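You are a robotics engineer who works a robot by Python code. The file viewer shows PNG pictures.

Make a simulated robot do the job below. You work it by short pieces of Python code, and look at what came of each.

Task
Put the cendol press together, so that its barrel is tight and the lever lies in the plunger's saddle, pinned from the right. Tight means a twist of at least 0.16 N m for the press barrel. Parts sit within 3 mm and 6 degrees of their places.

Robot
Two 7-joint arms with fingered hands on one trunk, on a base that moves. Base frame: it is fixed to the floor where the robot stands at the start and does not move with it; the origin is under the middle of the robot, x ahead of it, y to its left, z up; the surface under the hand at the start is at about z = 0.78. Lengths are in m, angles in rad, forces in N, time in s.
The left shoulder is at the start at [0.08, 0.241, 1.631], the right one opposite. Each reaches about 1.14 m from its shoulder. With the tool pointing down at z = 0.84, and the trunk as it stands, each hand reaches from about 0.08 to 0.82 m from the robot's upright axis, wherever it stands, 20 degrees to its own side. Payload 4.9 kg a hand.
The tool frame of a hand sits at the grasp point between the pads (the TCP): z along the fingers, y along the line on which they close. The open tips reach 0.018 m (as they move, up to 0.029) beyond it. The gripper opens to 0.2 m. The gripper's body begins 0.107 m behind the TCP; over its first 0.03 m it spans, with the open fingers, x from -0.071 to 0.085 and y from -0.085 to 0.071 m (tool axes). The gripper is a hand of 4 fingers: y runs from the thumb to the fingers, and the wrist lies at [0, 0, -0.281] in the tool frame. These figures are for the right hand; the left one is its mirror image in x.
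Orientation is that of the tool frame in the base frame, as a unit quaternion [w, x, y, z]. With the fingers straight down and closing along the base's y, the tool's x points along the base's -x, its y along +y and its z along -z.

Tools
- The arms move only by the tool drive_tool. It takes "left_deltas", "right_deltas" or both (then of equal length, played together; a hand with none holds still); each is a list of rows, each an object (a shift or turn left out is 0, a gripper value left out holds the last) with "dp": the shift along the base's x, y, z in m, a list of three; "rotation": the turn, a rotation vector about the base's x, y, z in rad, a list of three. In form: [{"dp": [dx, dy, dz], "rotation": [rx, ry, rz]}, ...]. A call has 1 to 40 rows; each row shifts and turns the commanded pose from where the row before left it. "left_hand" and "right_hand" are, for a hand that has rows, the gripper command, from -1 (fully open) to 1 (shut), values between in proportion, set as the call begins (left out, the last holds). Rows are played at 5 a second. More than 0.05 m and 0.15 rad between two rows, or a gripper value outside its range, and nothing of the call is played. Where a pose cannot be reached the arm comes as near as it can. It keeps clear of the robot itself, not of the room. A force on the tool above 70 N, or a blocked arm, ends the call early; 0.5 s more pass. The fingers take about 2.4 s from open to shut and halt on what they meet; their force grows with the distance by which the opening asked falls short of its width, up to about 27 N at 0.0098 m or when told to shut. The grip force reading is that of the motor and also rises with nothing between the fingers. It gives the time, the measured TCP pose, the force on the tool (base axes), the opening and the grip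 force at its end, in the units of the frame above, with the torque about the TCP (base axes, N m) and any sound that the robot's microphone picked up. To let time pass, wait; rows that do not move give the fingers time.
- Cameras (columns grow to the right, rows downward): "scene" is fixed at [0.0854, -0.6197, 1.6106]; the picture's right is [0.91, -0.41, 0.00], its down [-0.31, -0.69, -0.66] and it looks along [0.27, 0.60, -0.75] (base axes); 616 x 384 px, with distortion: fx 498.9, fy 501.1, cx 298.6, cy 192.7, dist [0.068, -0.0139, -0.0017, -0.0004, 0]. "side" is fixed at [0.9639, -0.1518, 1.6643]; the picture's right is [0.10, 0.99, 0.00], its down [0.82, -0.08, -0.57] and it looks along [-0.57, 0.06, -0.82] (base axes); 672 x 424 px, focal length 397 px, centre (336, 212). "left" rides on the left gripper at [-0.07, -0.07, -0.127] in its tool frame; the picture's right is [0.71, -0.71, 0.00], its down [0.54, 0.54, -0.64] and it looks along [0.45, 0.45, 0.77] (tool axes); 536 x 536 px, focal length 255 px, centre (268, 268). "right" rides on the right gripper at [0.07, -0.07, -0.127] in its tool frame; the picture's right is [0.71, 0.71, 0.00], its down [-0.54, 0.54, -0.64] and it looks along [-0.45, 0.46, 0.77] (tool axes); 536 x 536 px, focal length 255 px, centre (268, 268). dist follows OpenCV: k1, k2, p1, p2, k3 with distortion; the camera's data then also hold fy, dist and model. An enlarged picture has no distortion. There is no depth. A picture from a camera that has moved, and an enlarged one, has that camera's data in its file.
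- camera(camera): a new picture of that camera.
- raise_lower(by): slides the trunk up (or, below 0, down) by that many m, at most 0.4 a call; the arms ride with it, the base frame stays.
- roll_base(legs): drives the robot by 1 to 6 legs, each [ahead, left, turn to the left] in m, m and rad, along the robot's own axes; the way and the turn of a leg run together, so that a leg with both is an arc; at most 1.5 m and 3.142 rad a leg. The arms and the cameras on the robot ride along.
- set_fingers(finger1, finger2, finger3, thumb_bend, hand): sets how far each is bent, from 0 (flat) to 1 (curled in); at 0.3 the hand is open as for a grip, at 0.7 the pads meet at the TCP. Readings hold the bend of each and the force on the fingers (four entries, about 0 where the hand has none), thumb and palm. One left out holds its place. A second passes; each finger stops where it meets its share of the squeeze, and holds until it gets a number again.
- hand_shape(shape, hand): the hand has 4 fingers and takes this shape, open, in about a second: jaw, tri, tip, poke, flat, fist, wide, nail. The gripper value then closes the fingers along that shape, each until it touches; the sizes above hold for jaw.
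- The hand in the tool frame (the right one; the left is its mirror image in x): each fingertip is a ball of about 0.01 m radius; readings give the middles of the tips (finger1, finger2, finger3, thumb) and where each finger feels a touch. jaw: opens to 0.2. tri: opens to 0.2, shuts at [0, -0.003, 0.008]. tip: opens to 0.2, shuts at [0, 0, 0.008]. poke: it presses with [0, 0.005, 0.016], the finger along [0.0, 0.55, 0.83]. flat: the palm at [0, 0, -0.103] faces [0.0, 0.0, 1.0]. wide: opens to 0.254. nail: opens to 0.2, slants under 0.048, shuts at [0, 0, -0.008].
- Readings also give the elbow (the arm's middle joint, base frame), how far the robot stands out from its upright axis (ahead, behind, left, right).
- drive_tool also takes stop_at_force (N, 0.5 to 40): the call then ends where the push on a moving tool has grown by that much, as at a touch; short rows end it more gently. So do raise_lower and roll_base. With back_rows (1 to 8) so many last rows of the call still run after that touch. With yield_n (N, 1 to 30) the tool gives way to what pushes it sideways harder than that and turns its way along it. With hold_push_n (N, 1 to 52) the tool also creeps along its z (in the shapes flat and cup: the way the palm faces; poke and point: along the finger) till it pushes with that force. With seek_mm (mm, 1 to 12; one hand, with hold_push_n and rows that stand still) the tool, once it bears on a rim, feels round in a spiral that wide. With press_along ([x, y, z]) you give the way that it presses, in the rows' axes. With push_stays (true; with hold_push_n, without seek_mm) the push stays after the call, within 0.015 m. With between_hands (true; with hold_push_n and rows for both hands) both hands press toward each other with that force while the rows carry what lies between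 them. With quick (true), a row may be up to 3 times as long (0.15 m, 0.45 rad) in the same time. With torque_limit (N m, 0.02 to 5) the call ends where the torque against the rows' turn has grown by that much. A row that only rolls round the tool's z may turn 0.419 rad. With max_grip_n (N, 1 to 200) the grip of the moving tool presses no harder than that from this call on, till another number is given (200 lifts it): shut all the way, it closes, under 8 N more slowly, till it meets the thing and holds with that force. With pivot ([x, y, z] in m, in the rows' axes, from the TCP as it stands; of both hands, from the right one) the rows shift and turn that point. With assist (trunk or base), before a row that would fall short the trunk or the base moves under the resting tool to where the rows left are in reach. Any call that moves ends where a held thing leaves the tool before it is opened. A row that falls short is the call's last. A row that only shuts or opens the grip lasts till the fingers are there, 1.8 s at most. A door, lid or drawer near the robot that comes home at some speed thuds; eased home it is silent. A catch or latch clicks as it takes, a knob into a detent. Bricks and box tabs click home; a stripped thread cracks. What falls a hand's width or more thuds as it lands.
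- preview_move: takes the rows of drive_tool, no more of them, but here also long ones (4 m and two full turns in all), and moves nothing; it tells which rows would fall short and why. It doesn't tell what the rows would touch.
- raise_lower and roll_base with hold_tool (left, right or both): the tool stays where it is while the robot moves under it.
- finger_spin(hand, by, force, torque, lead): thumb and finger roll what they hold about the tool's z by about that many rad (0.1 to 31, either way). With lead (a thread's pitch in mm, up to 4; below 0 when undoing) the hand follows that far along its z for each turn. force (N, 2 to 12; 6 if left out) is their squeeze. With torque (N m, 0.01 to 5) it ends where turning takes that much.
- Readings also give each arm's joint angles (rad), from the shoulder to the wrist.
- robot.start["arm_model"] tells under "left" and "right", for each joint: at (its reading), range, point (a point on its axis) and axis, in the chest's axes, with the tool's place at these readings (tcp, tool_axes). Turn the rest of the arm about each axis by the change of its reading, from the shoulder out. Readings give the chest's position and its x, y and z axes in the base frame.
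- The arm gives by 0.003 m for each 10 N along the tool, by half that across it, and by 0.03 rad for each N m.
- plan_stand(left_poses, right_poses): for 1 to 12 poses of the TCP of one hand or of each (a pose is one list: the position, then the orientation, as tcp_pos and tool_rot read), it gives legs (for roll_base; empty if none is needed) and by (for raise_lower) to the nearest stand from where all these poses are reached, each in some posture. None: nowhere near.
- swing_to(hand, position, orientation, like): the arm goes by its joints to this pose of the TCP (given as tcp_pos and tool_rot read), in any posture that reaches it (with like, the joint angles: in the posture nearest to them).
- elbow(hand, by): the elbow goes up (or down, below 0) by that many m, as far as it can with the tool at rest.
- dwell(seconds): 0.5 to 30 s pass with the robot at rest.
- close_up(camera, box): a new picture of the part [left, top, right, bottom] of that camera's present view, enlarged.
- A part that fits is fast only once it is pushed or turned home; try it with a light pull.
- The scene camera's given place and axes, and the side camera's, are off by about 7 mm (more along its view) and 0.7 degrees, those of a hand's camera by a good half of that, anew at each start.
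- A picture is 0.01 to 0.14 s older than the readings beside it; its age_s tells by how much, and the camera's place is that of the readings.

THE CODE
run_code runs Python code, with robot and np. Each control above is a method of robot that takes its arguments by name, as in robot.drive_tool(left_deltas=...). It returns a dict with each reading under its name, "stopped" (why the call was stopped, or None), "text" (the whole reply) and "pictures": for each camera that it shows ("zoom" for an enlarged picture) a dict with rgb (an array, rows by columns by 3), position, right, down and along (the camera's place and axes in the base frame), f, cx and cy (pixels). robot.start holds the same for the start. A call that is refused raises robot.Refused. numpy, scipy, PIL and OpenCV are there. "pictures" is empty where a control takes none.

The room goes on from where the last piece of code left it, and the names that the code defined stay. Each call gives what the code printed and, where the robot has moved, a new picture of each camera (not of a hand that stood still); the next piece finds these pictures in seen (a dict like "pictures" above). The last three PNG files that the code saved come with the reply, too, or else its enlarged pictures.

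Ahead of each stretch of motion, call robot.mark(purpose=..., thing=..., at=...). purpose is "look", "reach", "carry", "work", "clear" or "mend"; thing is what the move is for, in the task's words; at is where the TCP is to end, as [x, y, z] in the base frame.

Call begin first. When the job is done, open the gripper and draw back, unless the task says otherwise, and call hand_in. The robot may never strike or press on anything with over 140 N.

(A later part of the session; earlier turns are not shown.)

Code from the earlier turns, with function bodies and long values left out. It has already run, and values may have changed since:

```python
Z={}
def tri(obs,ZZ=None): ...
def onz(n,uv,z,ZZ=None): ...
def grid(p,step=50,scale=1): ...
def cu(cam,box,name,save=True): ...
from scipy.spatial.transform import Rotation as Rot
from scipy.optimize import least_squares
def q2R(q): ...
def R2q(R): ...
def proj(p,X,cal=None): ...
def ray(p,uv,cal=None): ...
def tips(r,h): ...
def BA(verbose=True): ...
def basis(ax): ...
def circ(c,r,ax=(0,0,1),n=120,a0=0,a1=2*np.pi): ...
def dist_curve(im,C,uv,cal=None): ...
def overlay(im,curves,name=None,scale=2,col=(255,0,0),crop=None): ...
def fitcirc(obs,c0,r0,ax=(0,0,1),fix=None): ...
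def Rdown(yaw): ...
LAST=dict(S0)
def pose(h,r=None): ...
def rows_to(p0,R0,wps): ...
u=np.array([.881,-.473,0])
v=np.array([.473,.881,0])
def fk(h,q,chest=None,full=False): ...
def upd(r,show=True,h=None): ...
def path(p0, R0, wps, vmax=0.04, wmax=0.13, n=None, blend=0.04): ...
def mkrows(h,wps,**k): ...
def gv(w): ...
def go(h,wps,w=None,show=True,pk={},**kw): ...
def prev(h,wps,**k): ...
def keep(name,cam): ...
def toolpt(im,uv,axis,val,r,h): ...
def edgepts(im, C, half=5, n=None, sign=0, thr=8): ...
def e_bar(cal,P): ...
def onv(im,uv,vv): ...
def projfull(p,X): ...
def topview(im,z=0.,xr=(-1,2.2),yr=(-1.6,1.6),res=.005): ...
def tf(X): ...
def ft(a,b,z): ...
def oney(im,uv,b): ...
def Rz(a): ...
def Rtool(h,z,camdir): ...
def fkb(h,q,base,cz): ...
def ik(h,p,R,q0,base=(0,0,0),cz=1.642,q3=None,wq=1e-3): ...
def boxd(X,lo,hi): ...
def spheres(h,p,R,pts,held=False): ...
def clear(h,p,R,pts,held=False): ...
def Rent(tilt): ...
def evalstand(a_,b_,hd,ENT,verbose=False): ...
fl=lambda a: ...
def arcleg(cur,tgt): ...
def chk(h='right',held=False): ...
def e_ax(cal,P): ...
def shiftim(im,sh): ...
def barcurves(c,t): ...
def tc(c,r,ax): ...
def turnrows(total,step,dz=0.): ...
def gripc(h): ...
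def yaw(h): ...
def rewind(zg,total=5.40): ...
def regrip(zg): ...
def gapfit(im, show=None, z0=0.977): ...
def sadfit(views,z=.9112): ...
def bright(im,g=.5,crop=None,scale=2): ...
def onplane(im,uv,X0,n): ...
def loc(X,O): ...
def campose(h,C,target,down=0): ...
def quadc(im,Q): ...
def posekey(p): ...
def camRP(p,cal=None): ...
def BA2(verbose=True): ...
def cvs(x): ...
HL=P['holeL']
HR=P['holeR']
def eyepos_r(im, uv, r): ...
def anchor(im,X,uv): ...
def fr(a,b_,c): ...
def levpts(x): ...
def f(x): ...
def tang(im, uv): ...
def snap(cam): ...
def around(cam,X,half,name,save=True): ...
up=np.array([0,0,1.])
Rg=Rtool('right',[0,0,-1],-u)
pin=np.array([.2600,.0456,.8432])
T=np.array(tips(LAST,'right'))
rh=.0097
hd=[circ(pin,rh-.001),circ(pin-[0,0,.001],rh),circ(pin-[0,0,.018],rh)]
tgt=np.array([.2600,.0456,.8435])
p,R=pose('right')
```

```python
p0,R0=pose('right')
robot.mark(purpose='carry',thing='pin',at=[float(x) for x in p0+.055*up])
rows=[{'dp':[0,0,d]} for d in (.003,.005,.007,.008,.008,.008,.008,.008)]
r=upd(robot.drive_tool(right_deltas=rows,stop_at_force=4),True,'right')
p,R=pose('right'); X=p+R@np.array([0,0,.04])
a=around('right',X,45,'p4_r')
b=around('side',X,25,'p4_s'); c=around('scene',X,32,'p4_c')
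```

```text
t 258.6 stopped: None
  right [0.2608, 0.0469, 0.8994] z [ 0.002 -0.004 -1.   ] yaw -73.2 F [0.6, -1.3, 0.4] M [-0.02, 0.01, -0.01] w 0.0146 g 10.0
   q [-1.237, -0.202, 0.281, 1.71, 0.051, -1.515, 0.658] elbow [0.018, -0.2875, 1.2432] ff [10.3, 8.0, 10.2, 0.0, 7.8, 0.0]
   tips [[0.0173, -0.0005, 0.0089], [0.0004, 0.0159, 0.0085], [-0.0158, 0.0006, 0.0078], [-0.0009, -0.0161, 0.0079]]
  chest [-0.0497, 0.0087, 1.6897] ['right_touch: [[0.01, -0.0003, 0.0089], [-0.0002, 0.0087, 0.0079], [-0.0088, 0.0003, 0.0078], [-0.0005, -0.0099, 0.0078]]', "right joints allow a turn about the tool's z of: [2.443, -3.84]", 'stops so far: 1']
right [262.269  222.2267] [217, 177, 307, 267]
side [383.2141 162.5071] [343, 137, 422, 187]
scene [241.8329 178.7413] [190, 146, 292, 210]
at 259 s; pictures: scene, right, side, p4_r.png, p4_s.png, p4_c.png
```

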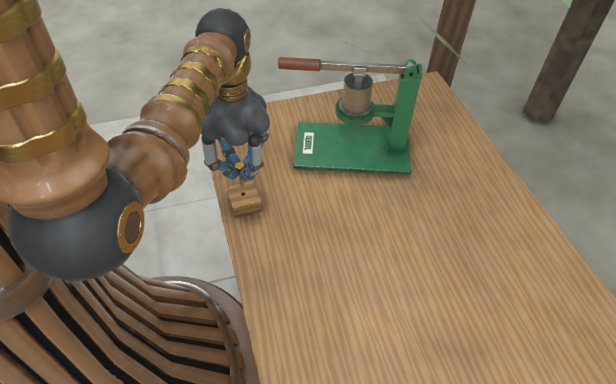

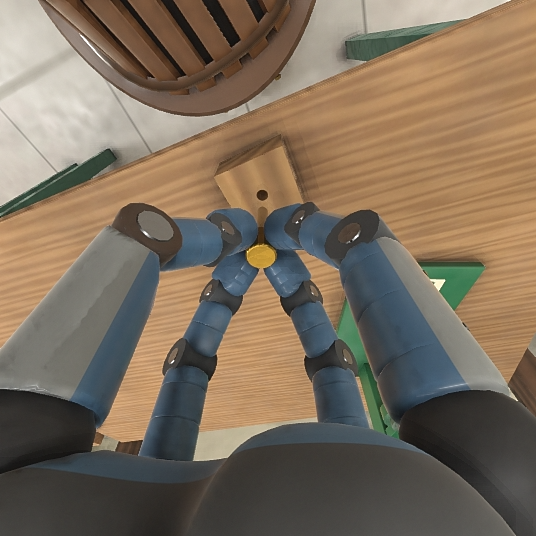

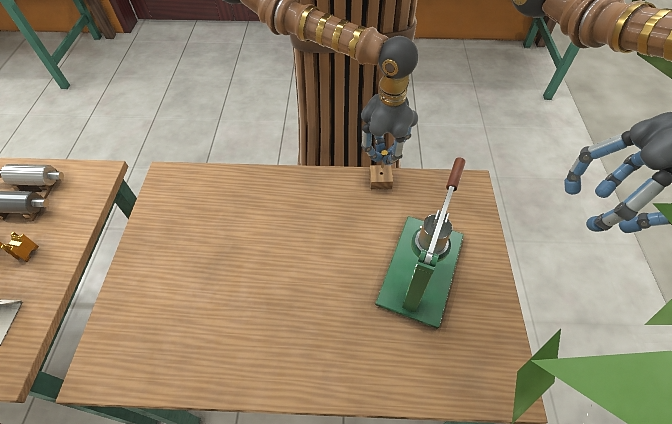

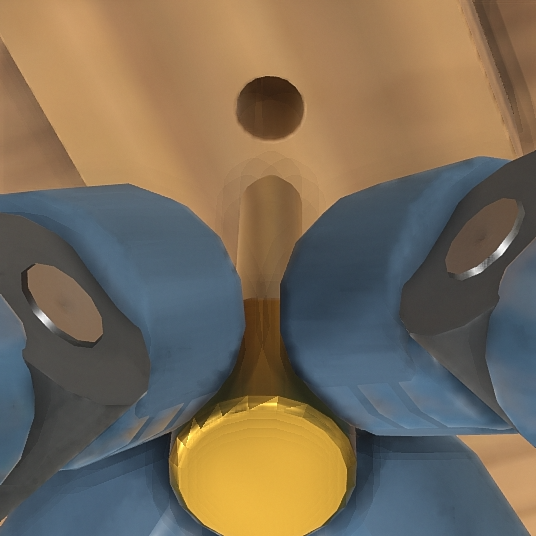

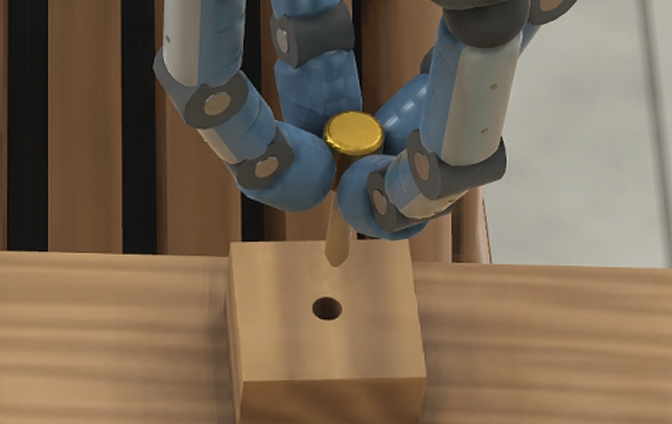

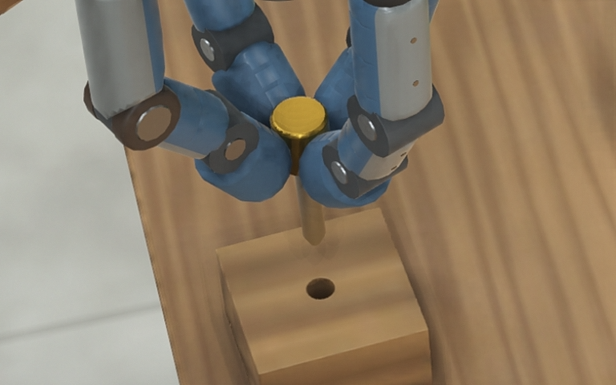

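```python
p,R=pose('right')
tp,e=tri([('p4_s',(335.5,262)),('p4_c',(315,241))]); hp,e2=tri([('p4_s',(353,129)),('p4_c',(299,115))])
print(tp,e,hp,e2,'len',np.linalg.norm(tp-hp))
print('tool',R.T@(tp-p),R.T@(hp-p),'axis',R.T@(tp-hp)/np.linalg.norm(tp-hp))
def pinmodel(h0,ax,L=.062):
    return [circ(h0,.0085,ax),circ(h0+.001*ax,.0095,ax),circ(h0+.019*ax,.0095,ax),circ(h0+(L-.005)*ax,.004,ax),circ(h0+L*ax,.002,ax)]
ax=(tp-hp)/np.linalg.norm(tp-hp);L=np.linalg.norm(tp-hp)
d=around('right',p+R@np.array([0,0,.025]),36,'p4_r2',False)
for n in ['p4_r2','p4_s','p4_c']: overlay(n,pinmodel(hp,ax,L),n)
```

```text
[0.2602 0.047  0.8367] [0.0002 0.0002] [0.2601 0.0467 0.8989] [0.0002 0.0002] len 0.062148063185308994
tool [ 0.0005 -0.0006  0.0627] [-0.     -0.0007  0.0005] axis [0.009  0.0017 1.    ]
right [261.9423 233.5291] [225, 197, 297, 269]
at 259 s; pictures: p4_r2.png, p4_s.png, p4_c.png
```

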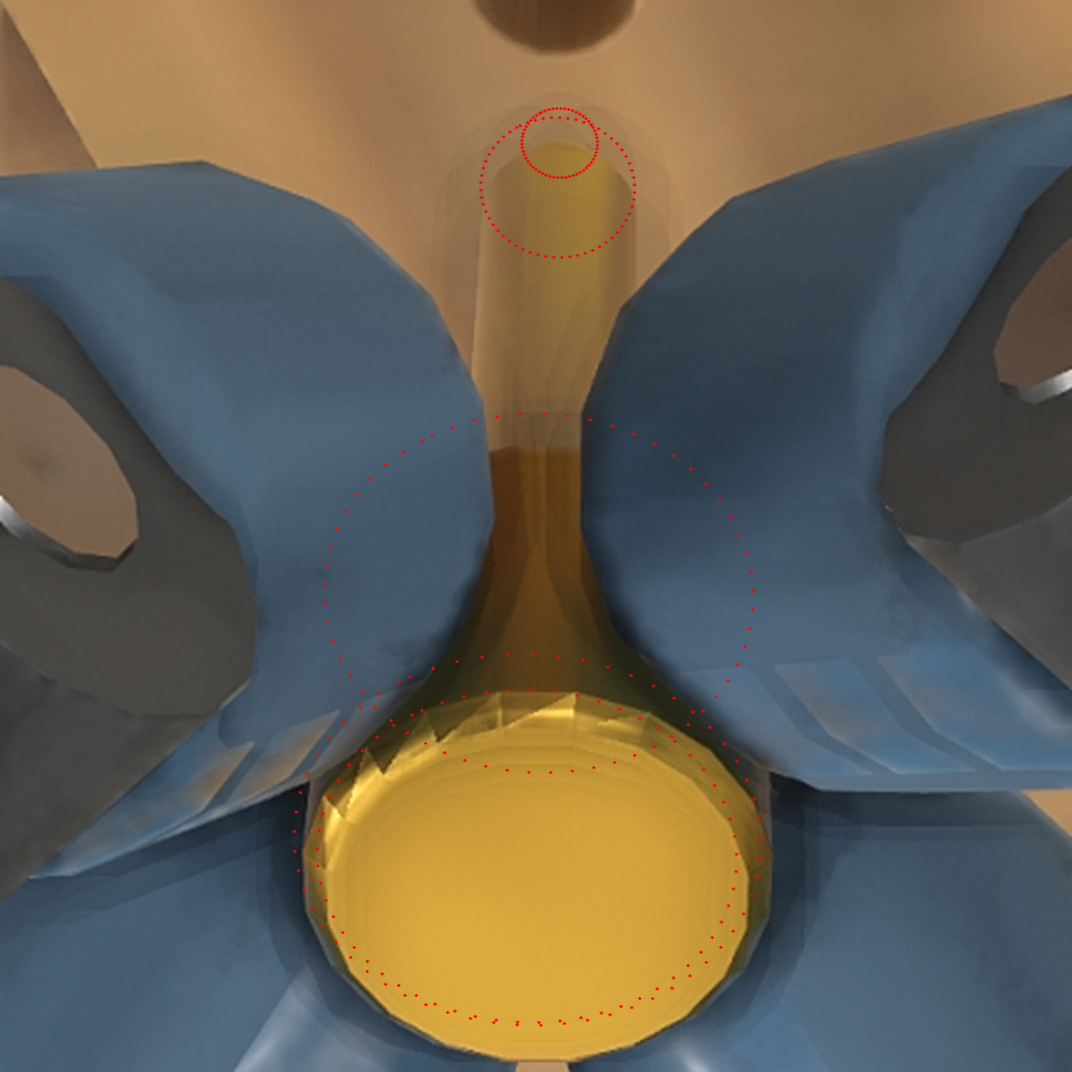

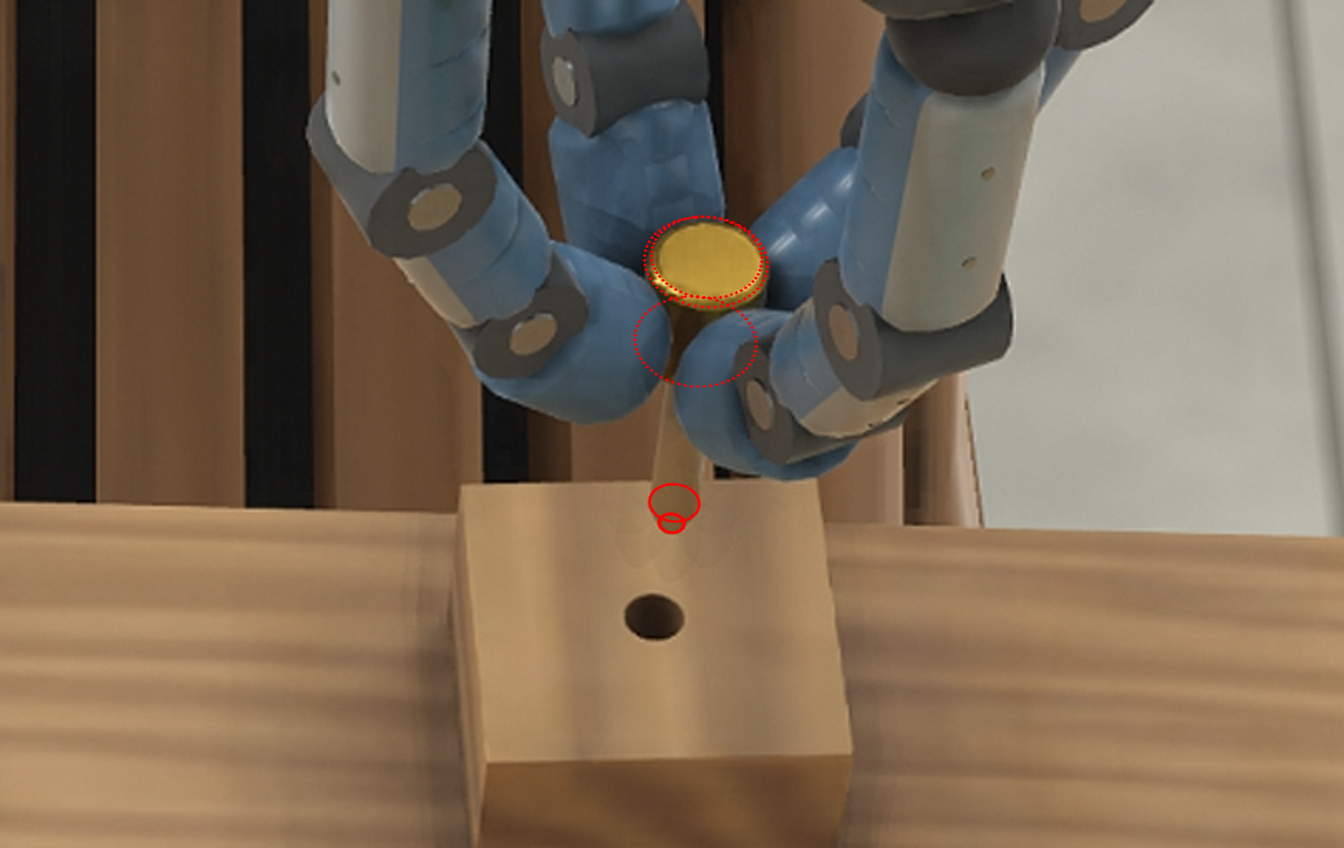

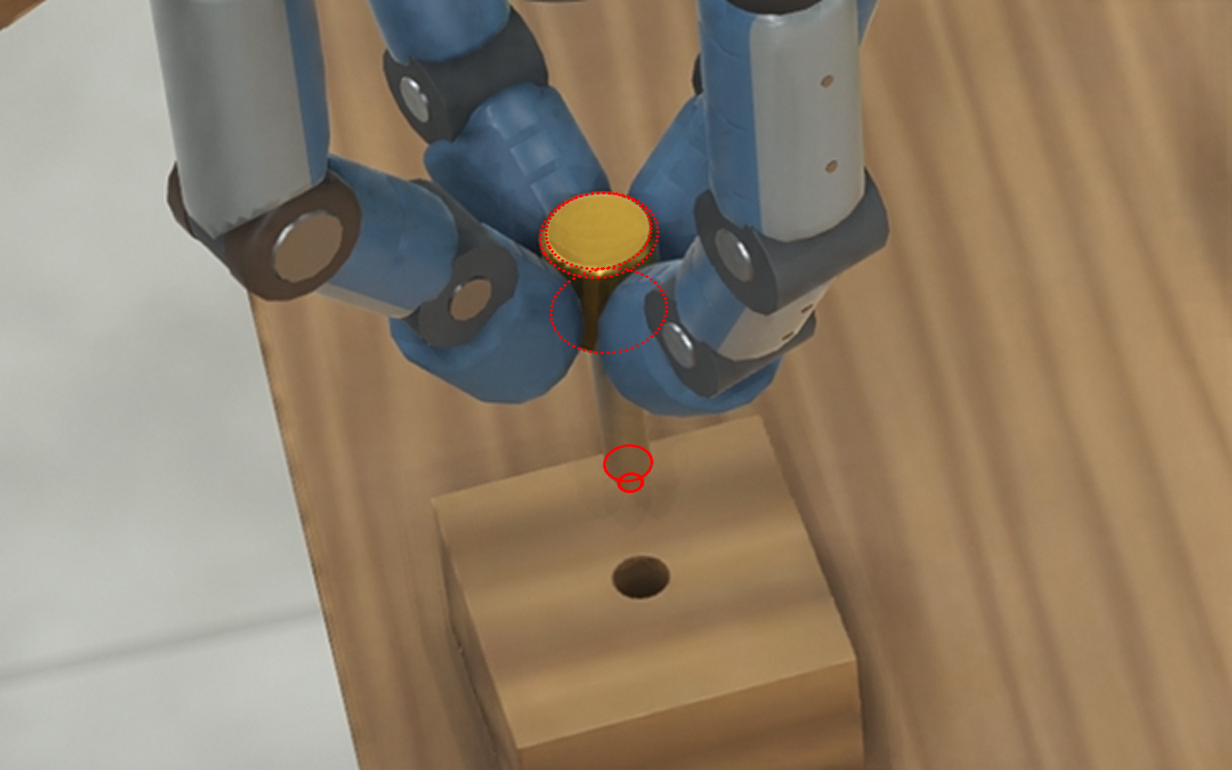

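```python
PINT=np.array([0.0002,-0.0003,.0622]); PINH=np.array([0,-.0003,0.])
p0,R0=pose('right')
Ri=Rtool('right',v,-u)
tgt=HR-.015*v-Ri@PINT
rv=Rot.from_matrix(Ri@R0.T).as_rotvec()
Rs=lambda s: Rot.from_rotvec(rv*s).as_matrix()@R0
wps=[(p0+np.array([.02,-.015,.045]),Rs(.1)),(tgt-.06*v-.02*u,Ri),(tgt,Ri)]
rows=mkrows('right',wps); print(len(rows))
pv=robot.preview_move(right_deltas=rows)['text']; print(pv)
if 'every row is in reach' in pv:
    robot.mark(purpose='carry',thing='pin',at=[float(x) for x in tgt])
    r=upd(robot.drive_tool(right_deltas=rows),True,'right')
    X=HR-.015*v
    a=around('right',X,40,'p5_r'); b=around('side',X,25,'p5_s'); c=around('left',HR-.005*v,28,'p5_l')
    print(tgt)
```

```text
16
every row is in reach
right fingertips at the last pose, as now bent (base frame): [[0.583, -0.016, 1.019], [0.603, -0.028, 1.018], [0.603, -0.028, 0.996], [0.582, -0.017, 0.995]]
t 263.4 stopped: None
  right [0.5893, -0.0309, 1.0065] z [ 0.4767  0.8791 -0.0021] yaw -118.3 F [0.0, 0.0, 0.4] M [0.0, -0.01, 0.01] w 0.0145 g 9.8
   q [-0.803, 0.26, 1.326, 0.927, 1.344, -1.457, -1.354] elbow [0.1381, -0.1748, 1.2594] ff [10.0, 7.3, 9.8, 0.0, 8.2, 0.1]
   tips [[0.0163, -0.0001, 0.0095], [-0.0004, 0.0149, 0.0087], [-0.0162, -0.0009, 0.0083], [-0.0005, -0.0176, 0.0074]]
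  chest [-0.0483, 0.0088, 1.6915] ['right_touch: [[0.0092, 0.0002, 0.0082], [-0.0006, 0.0078, 0.0088], [-0.0087, -0.0004, 0.0077], [0.0, -0.0105, 0.0066]]', "right joints allow a turn about the tool's z of: [4.363, -1.571]", 'stops so far: 1']
right [265.4215 205.1449] [225, 165, 305, 245]
side [411.9009 252.446 ] [372, 227, 451, 277]
left [261.9785 296.6357] [233, 268, 289, 324]
[ 0.5892 -0.0292  1.0076]
at 263 s; pictures: scene, right, side, p5_r.png, p5_s.png, p5_l.png
```

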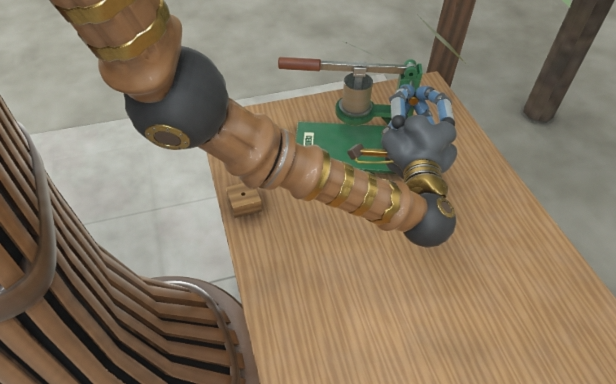

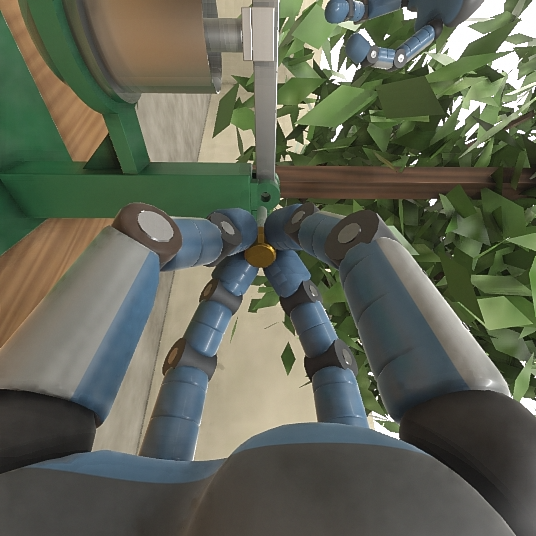

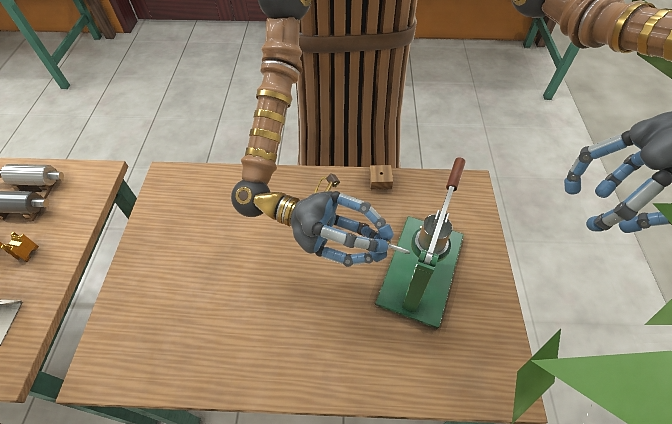

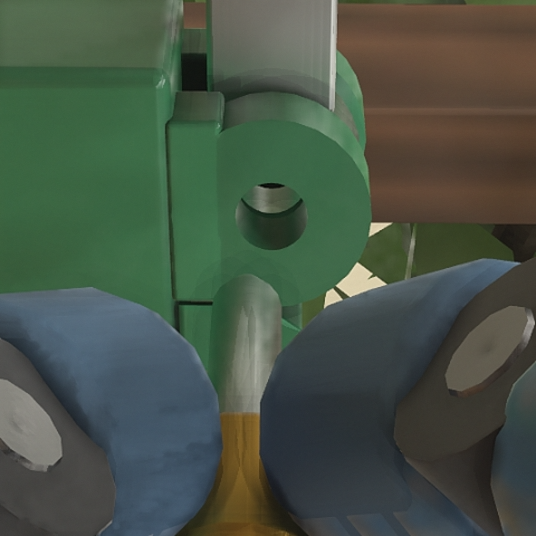

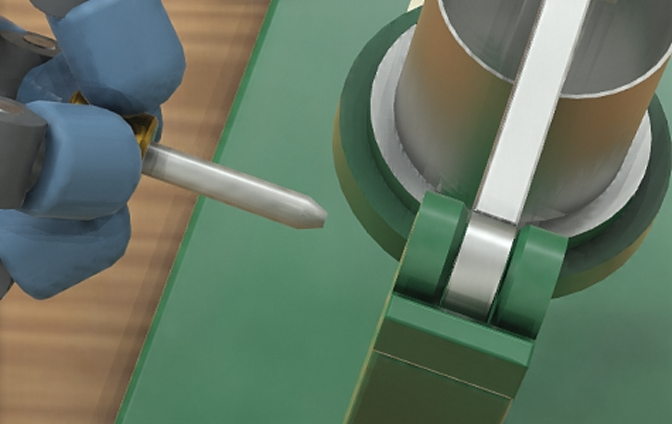

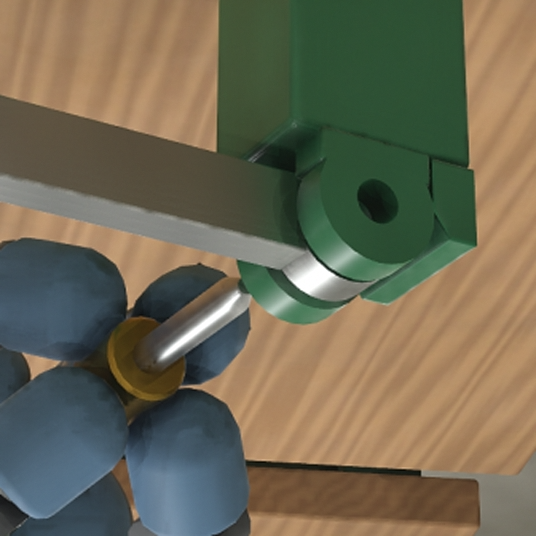

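```python
p,R=pose('right')
print('pred tip',loc(p+R@PINT,HR))
print(proj('p5_r',HR),proj('p5_l',HL))
fork=[circ(HR,.00435,v),circ(HR,.012,v),circ(HL,.00435,v),circ(HL,.012,v),np.array([HR-.07*v,HL+.01*v])]
def pinmodel(h0,t0):
    L=np.linalg.norm(t0-h0);ax=(t0-h0)/L
    return [circ(h0+.018*ax,.0095,ax),circ(h0+.018*ax,.004,ax),circ(h0+(L-.006)*ax,.004,ax),circ(t0,.0018,ax)]
for n in ['p5_r','p5_s','p5_l']: overlay(n,fork+pinmodel(p+R@PINH,p+R@PINT),n)
```

```text
pred tip [  1.0927 -16.4344  -1.2345]
[271.9787 213.0076] [379.7199 199.8442]
at 263 s; pictures: p5_r.png, p5_s.png, p5_l.png
```

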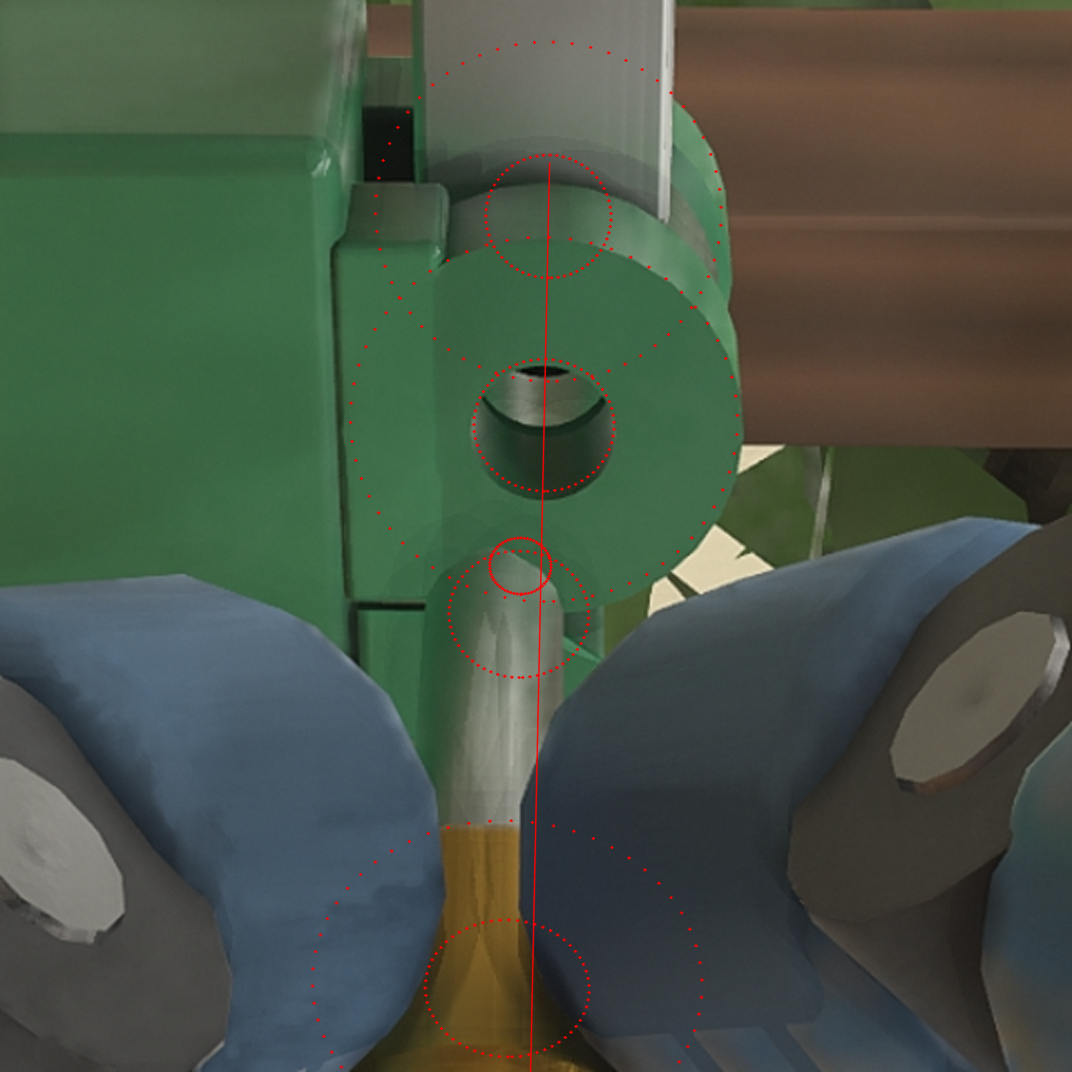

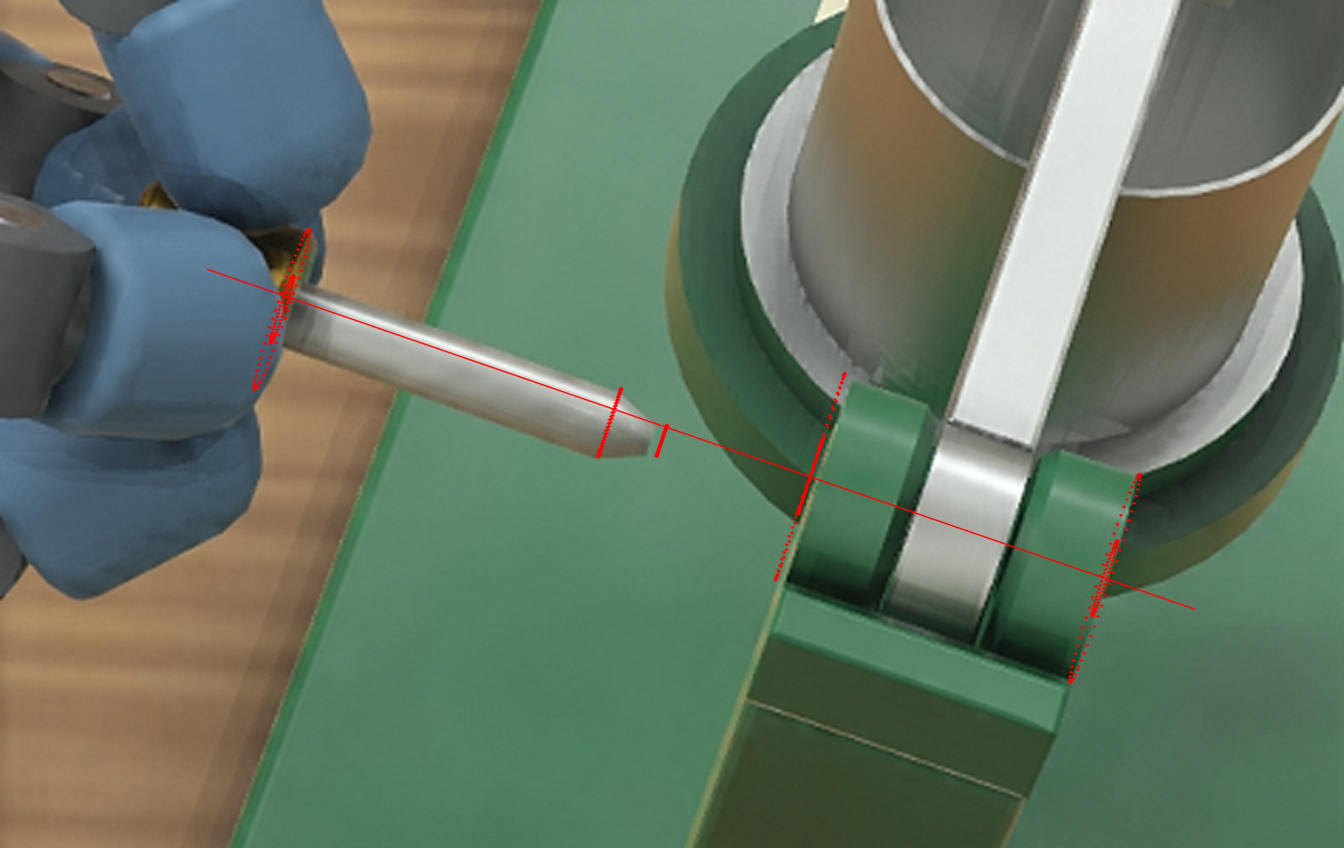

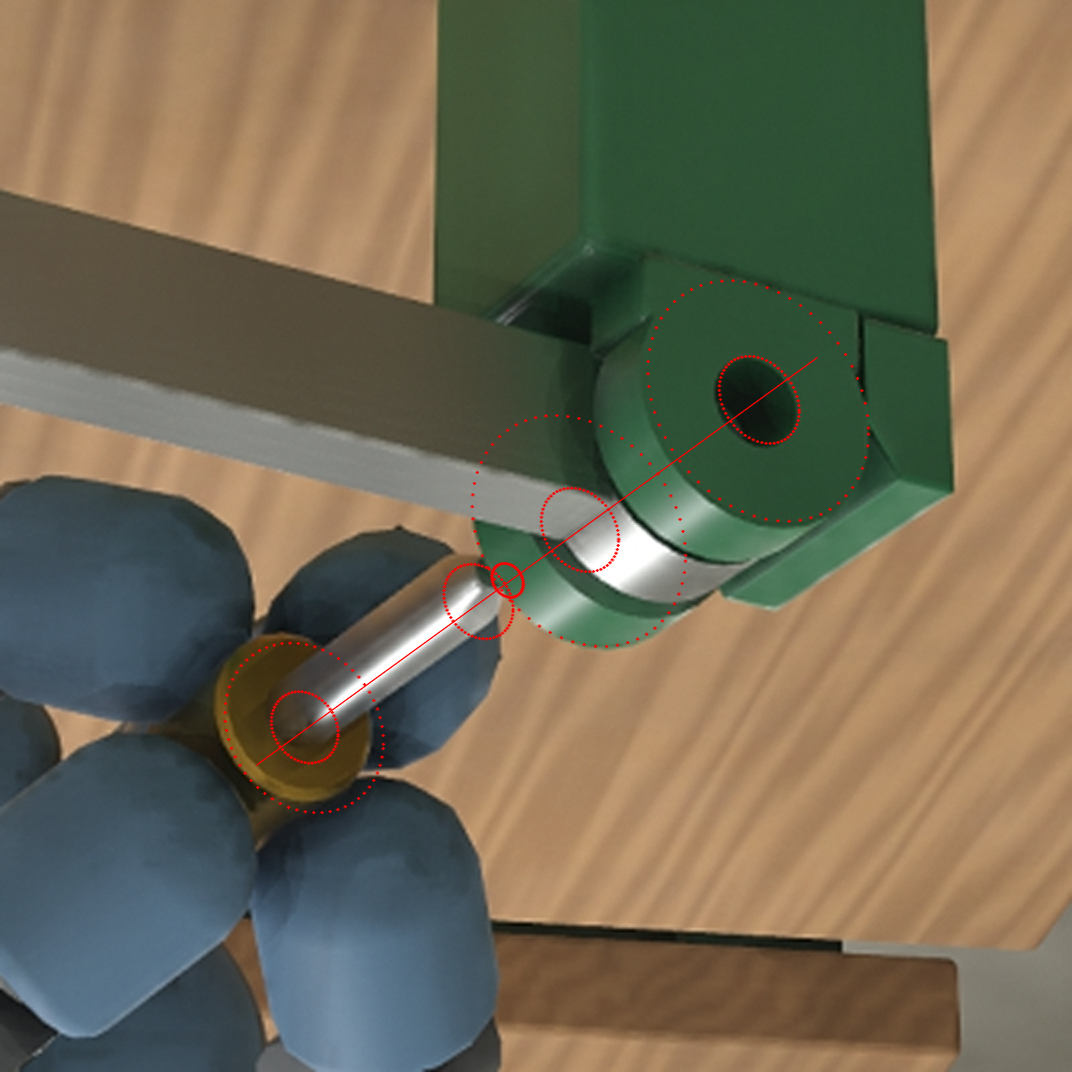

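```python
def raydist(im,uv,A,ax):
    o,d=ray(im,uv);n=np.cross(d,ax);n/=np.linalg.norm(n);return (o-A)@n
ims={'r':anchor('p5_r',HR,(271,216.5)),'l':anchor('p5_l',HL,(377.5,202)),'s':shiftim('p5_s',(0,0))}
edges=[('s',(318,289),(285,349)),('s',(620,392),(598,457)),('l',(297,664),(335,735)),('l',(457,557),(497,620)),('r',(423,620),(563,620))]
def f(x):
    T=HR+x[0]*u+x[1]*up-.017*v;Hh=HR+x[2]*u+x[3]*up-.06*v;ax=(T-Hh)/np.linalg.norm(T-Hh)
    return [1000*(raydist(ims[c],np.array(a)/2,T,ax)+raydist(ims[c],np.array(b)/2,T,ax))/2 for c,a,b in edges]
s=least_squares(f,[0,0,0,0],x_scale=.001);print(s.x*1000,s.fun)
x=s.x;T=HR+x[0]*u+x[1]*up-.017*v;Hh=HR+x[2]*u+x[3]*up-.06*v;ax=(T-Hh)/np.linalg.norm(T-Hh)
print([round(1000*abs(raydist(ims[c],np.array(a)/2,T,ax)-raydist(ims[c],np.array(b)/2,T,ax)),2) for c,a,b in edges])
tp=onplane(ims['s'],(649/2,441/2),T,up);print(loc(tp,HR))
print('axis deg u,z',np.degrees(ax@u),np.degrees(ax[2]),'tool z',np.degrees(R[:,2]@u),np.degrees(R[2,2]))
print('head under',loc(onplane(ims['l'],(294/2,716/2),Hh,u),HR))
```

```text
[ 0.6413 -2.4517  0.3047 -3.1002] [-0.0004 -0.0165  0.0018  0.0234 -0.0275]
[np.float64(7.6), np.float64(7.64), np.float64(8.48), np.float64(7.51), np.float64(7.95)]
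[  0.9599 -17.7576  -2.4517]
axis deg u,z 0.4483595898502779 0.8640586197605054 tool z 0.23829531822911038 -0.12080568416181868
head under [  0.3047 -60.8818  -2.9684]
at 263 s; pictures: none, as the robot has not moved
```

```python
p,R=pose('right')
tp=T+ax*(-.0008)
PT=R.T@(tp-p); PA=R.T@ax; print(PT,PA)
dR=Rot.from_rotvec(.7*np.cross(ax,v)).as_matrix()
R1=dR@R; tgt=HR-.003*v-R1@PT
robot.mark(purpose='carry',thing='pin',at=[float(x) for x in tgt])
go('right',[(tgt,R1)],pk=dict(n=4))
p,R=pose('right'); print('pred',loc(p+R@PT,HR),np.degrees((R@PA)@u),np.degrees((R@PA)[2]))
X=HR-.012*v
a=around('right',X,40,'p6_r',False); b=around('side',X,25,'p6_s',False); c=around('left',HR-.005*v,28,'p6_l',False)
for n in ['p6_r','p6_s','p6_l']: overlay(n,[fork[0],fork[2],fork[4]]+pinmodel(p+R@(PT-.061*PA),p+R@PT),n)
```

```text
[-0.0003 -0.0015  0.0608] [0.0095 0.0148 0.9998]
t 264.8 stopped: None
  right [0.5963, -0.0162, 1.0099] z [ 0.4675  0.8839 -0.0119] yaw -117.2 F [-0.4, 0.9, -0.4] M [0.01, -0.01, -0.01] w 0.0151 g 10.0
   q [-0.812, 0.274, 1.314, 0.932, 1.332, -1.436, -1.342] elbow [0.1416, -0.1683, 1.2636] ff [11.0, 7.5, 10.4, 0.0, 9.2, 0.0]
   tips [[0.0156, -0.0001, 0.0078], [-0.0004, 0.0149, 0.0087], [-0.0162, -0.0009, 0.0083], [-0.0005, -0.0176, 0.0074]]
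  chest [-0.0486, 0.0088, 1.6915] ['right_touch: [[0.0091, -0.0005, 0.0089], [-0.0002, 0.0083, 0.0073], [-0.0095, -0.0004, 0.0084], [0.0004, -0.0099, 0.0079]]', "right joints allow a turn about the tool's z of: [4.363, -1.571]", 'stops so far: 1']
pred [-0.7806 -1.5623  0.3377] -0.14520200026735297 0.3005168359338548
right [261.8011 216.8688] [221, 176, 301, 256]
side [413.4447 252.977 ] [373, 227, 452, 277]
left [262.134  296.6375] [234, 268, 290, 324]
at 265 s; pictures: scene, right, side, p6_r.png, p6_s.png, p6_l.png
```

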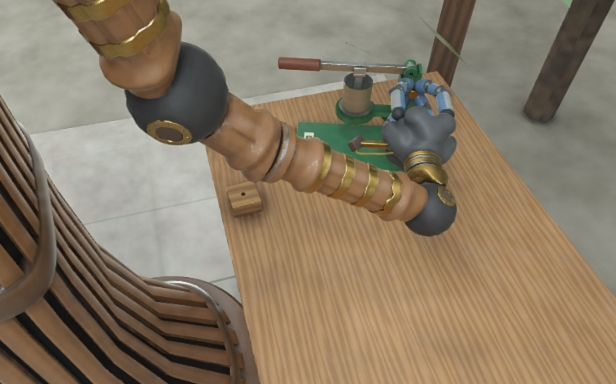

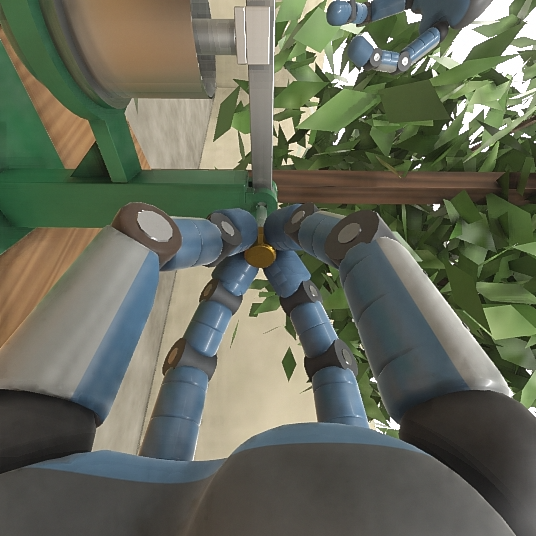

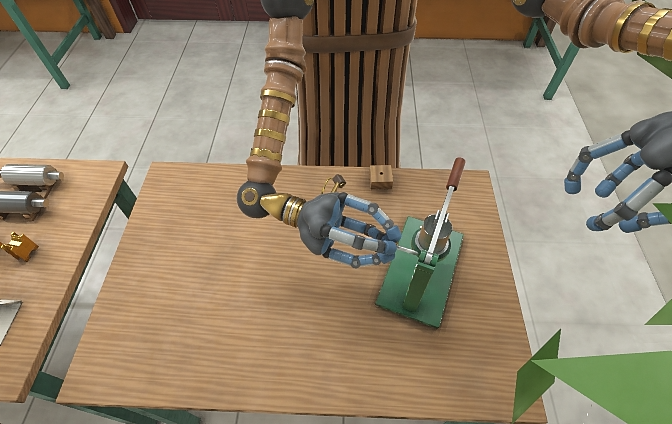

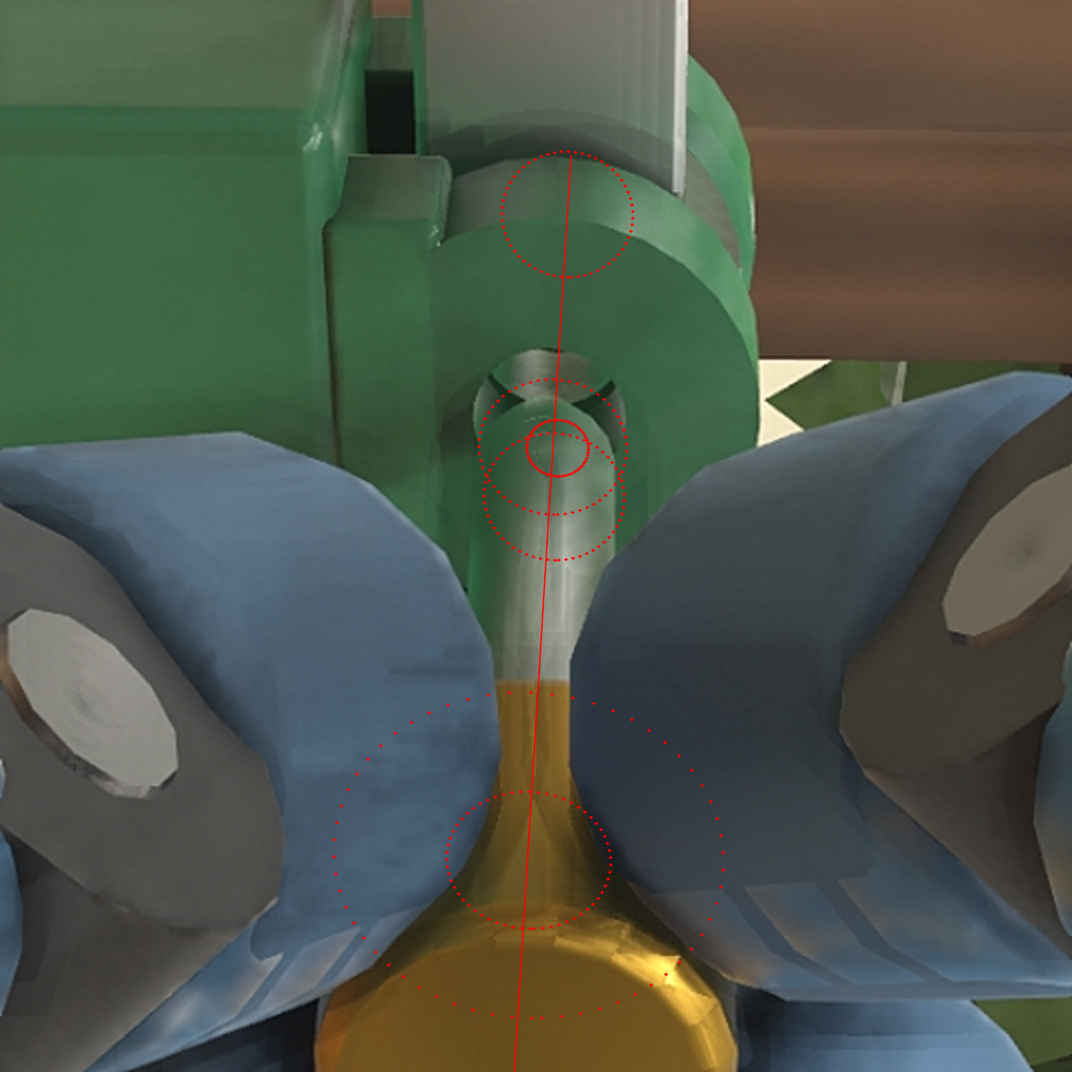

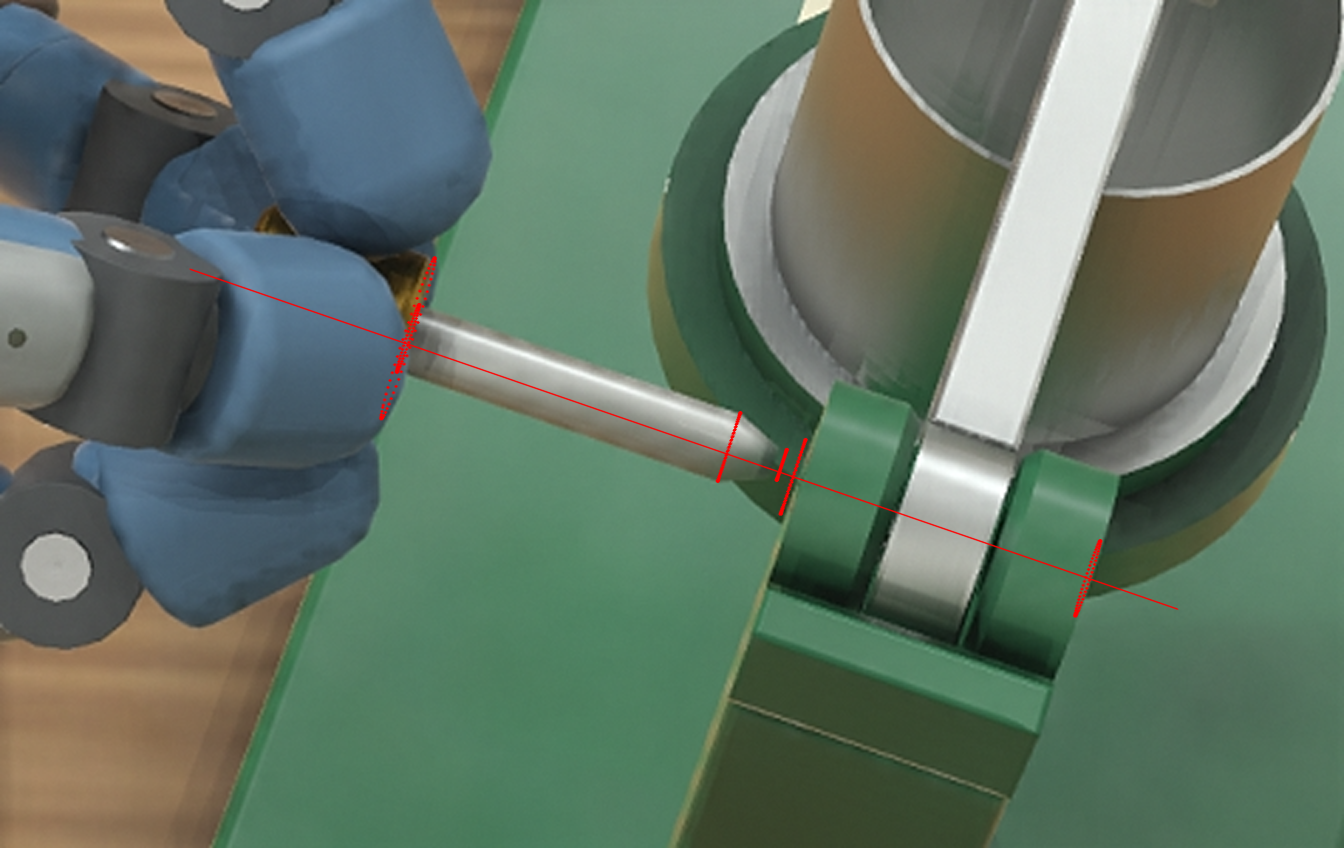

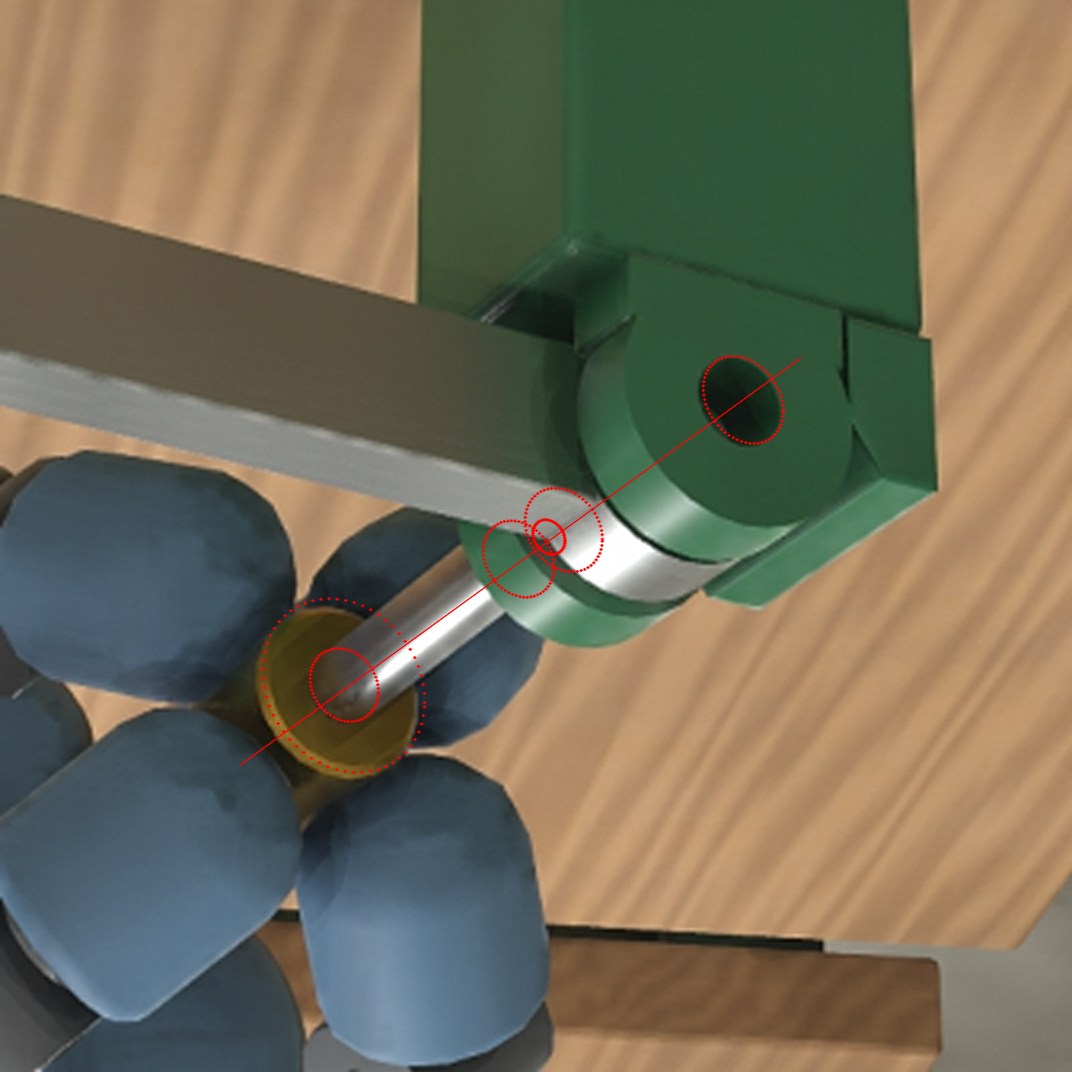

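```python
p,R=pose('right'); pstart=p.copy()
robot.mark(purpose='work',thing='pin',at=[float(x) for x in p+.045*v])
rows=[{'dp':[float(x) for x in .002*v+.0004*u]}]+[{'dp':[float(x) for x in .003*v]}]*15
r=upd(robot.drive_tool(right_deltas=rows,stop_at_force=5),True,'right')
p,R=pose('right'); print('moved',loc(p,pstart),'pred tip',loc(p+R@PT,HR)); F=np.array(r['right_contact_force']);print('F u,v,z',F@u,F@v,F[2])
a=cu('right',[221,176,301,256],'p7_r'); b=cu('side',[383,230,462,280],'p7_s'); c=cu('left',[234,268,290,324],'p7_l')
```

```text
t 268.7 stopped: stopped in row 16 (right hand): the force on the tool changed by as much as was asked; the commanded pose now lies on the row's line, as far along as the tool got
  right [0.6175, 0.0225, 1.0096] z [ 0.4675  0.8839 -0.0119] yaw -117.2 F [-0.6, -2.1, -1.5] M [-0.04, 0.0, -0.04] w 0.0152 g 9.9
   q [-0.777, 0.335, 1.279, 0.859, 1.293, -1.388, -1.377] elbow [0.1656, -0.154, 1.2707] ff [11.3, 7.6, 12.7, 0.0, 9.1, 0.0]
   tips [[0.0156, -0.0001, 0.0078], [-0.0004, 0.0149, 0.0087], [-0.0166, 0.0006, 0.0073], [-0.0005, -0.0176, 0.0074]]
  chest [-0.0479, 0.009, 1.6914] ['right_touch: [[0.0101, -0.0003, 0.0085], [0.0009, 0.0078, 0.008], [-0.0091, 0.0, 0.0091], [-0.0009, -0.01, 0.0068]]', "right joints allow a turn about the tool's z of: [4.538, -1.571]", 'stops so far: 1', "stopped in row 16 (right hand): the force on the tool changed by as much as was asked; the commanded pose now lies on the row's line, as far along as the tool got"]
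moved [ 0.3721 44.1223 -0.3   ] pred tip [-0.4085 42.56    0.0377]
F u,v,z 0.46470000000000006 -2.1339 -1.5
at 269 s; pictures: scene, right, side, p7_r.png, p7_s.png, p7_l.png
```

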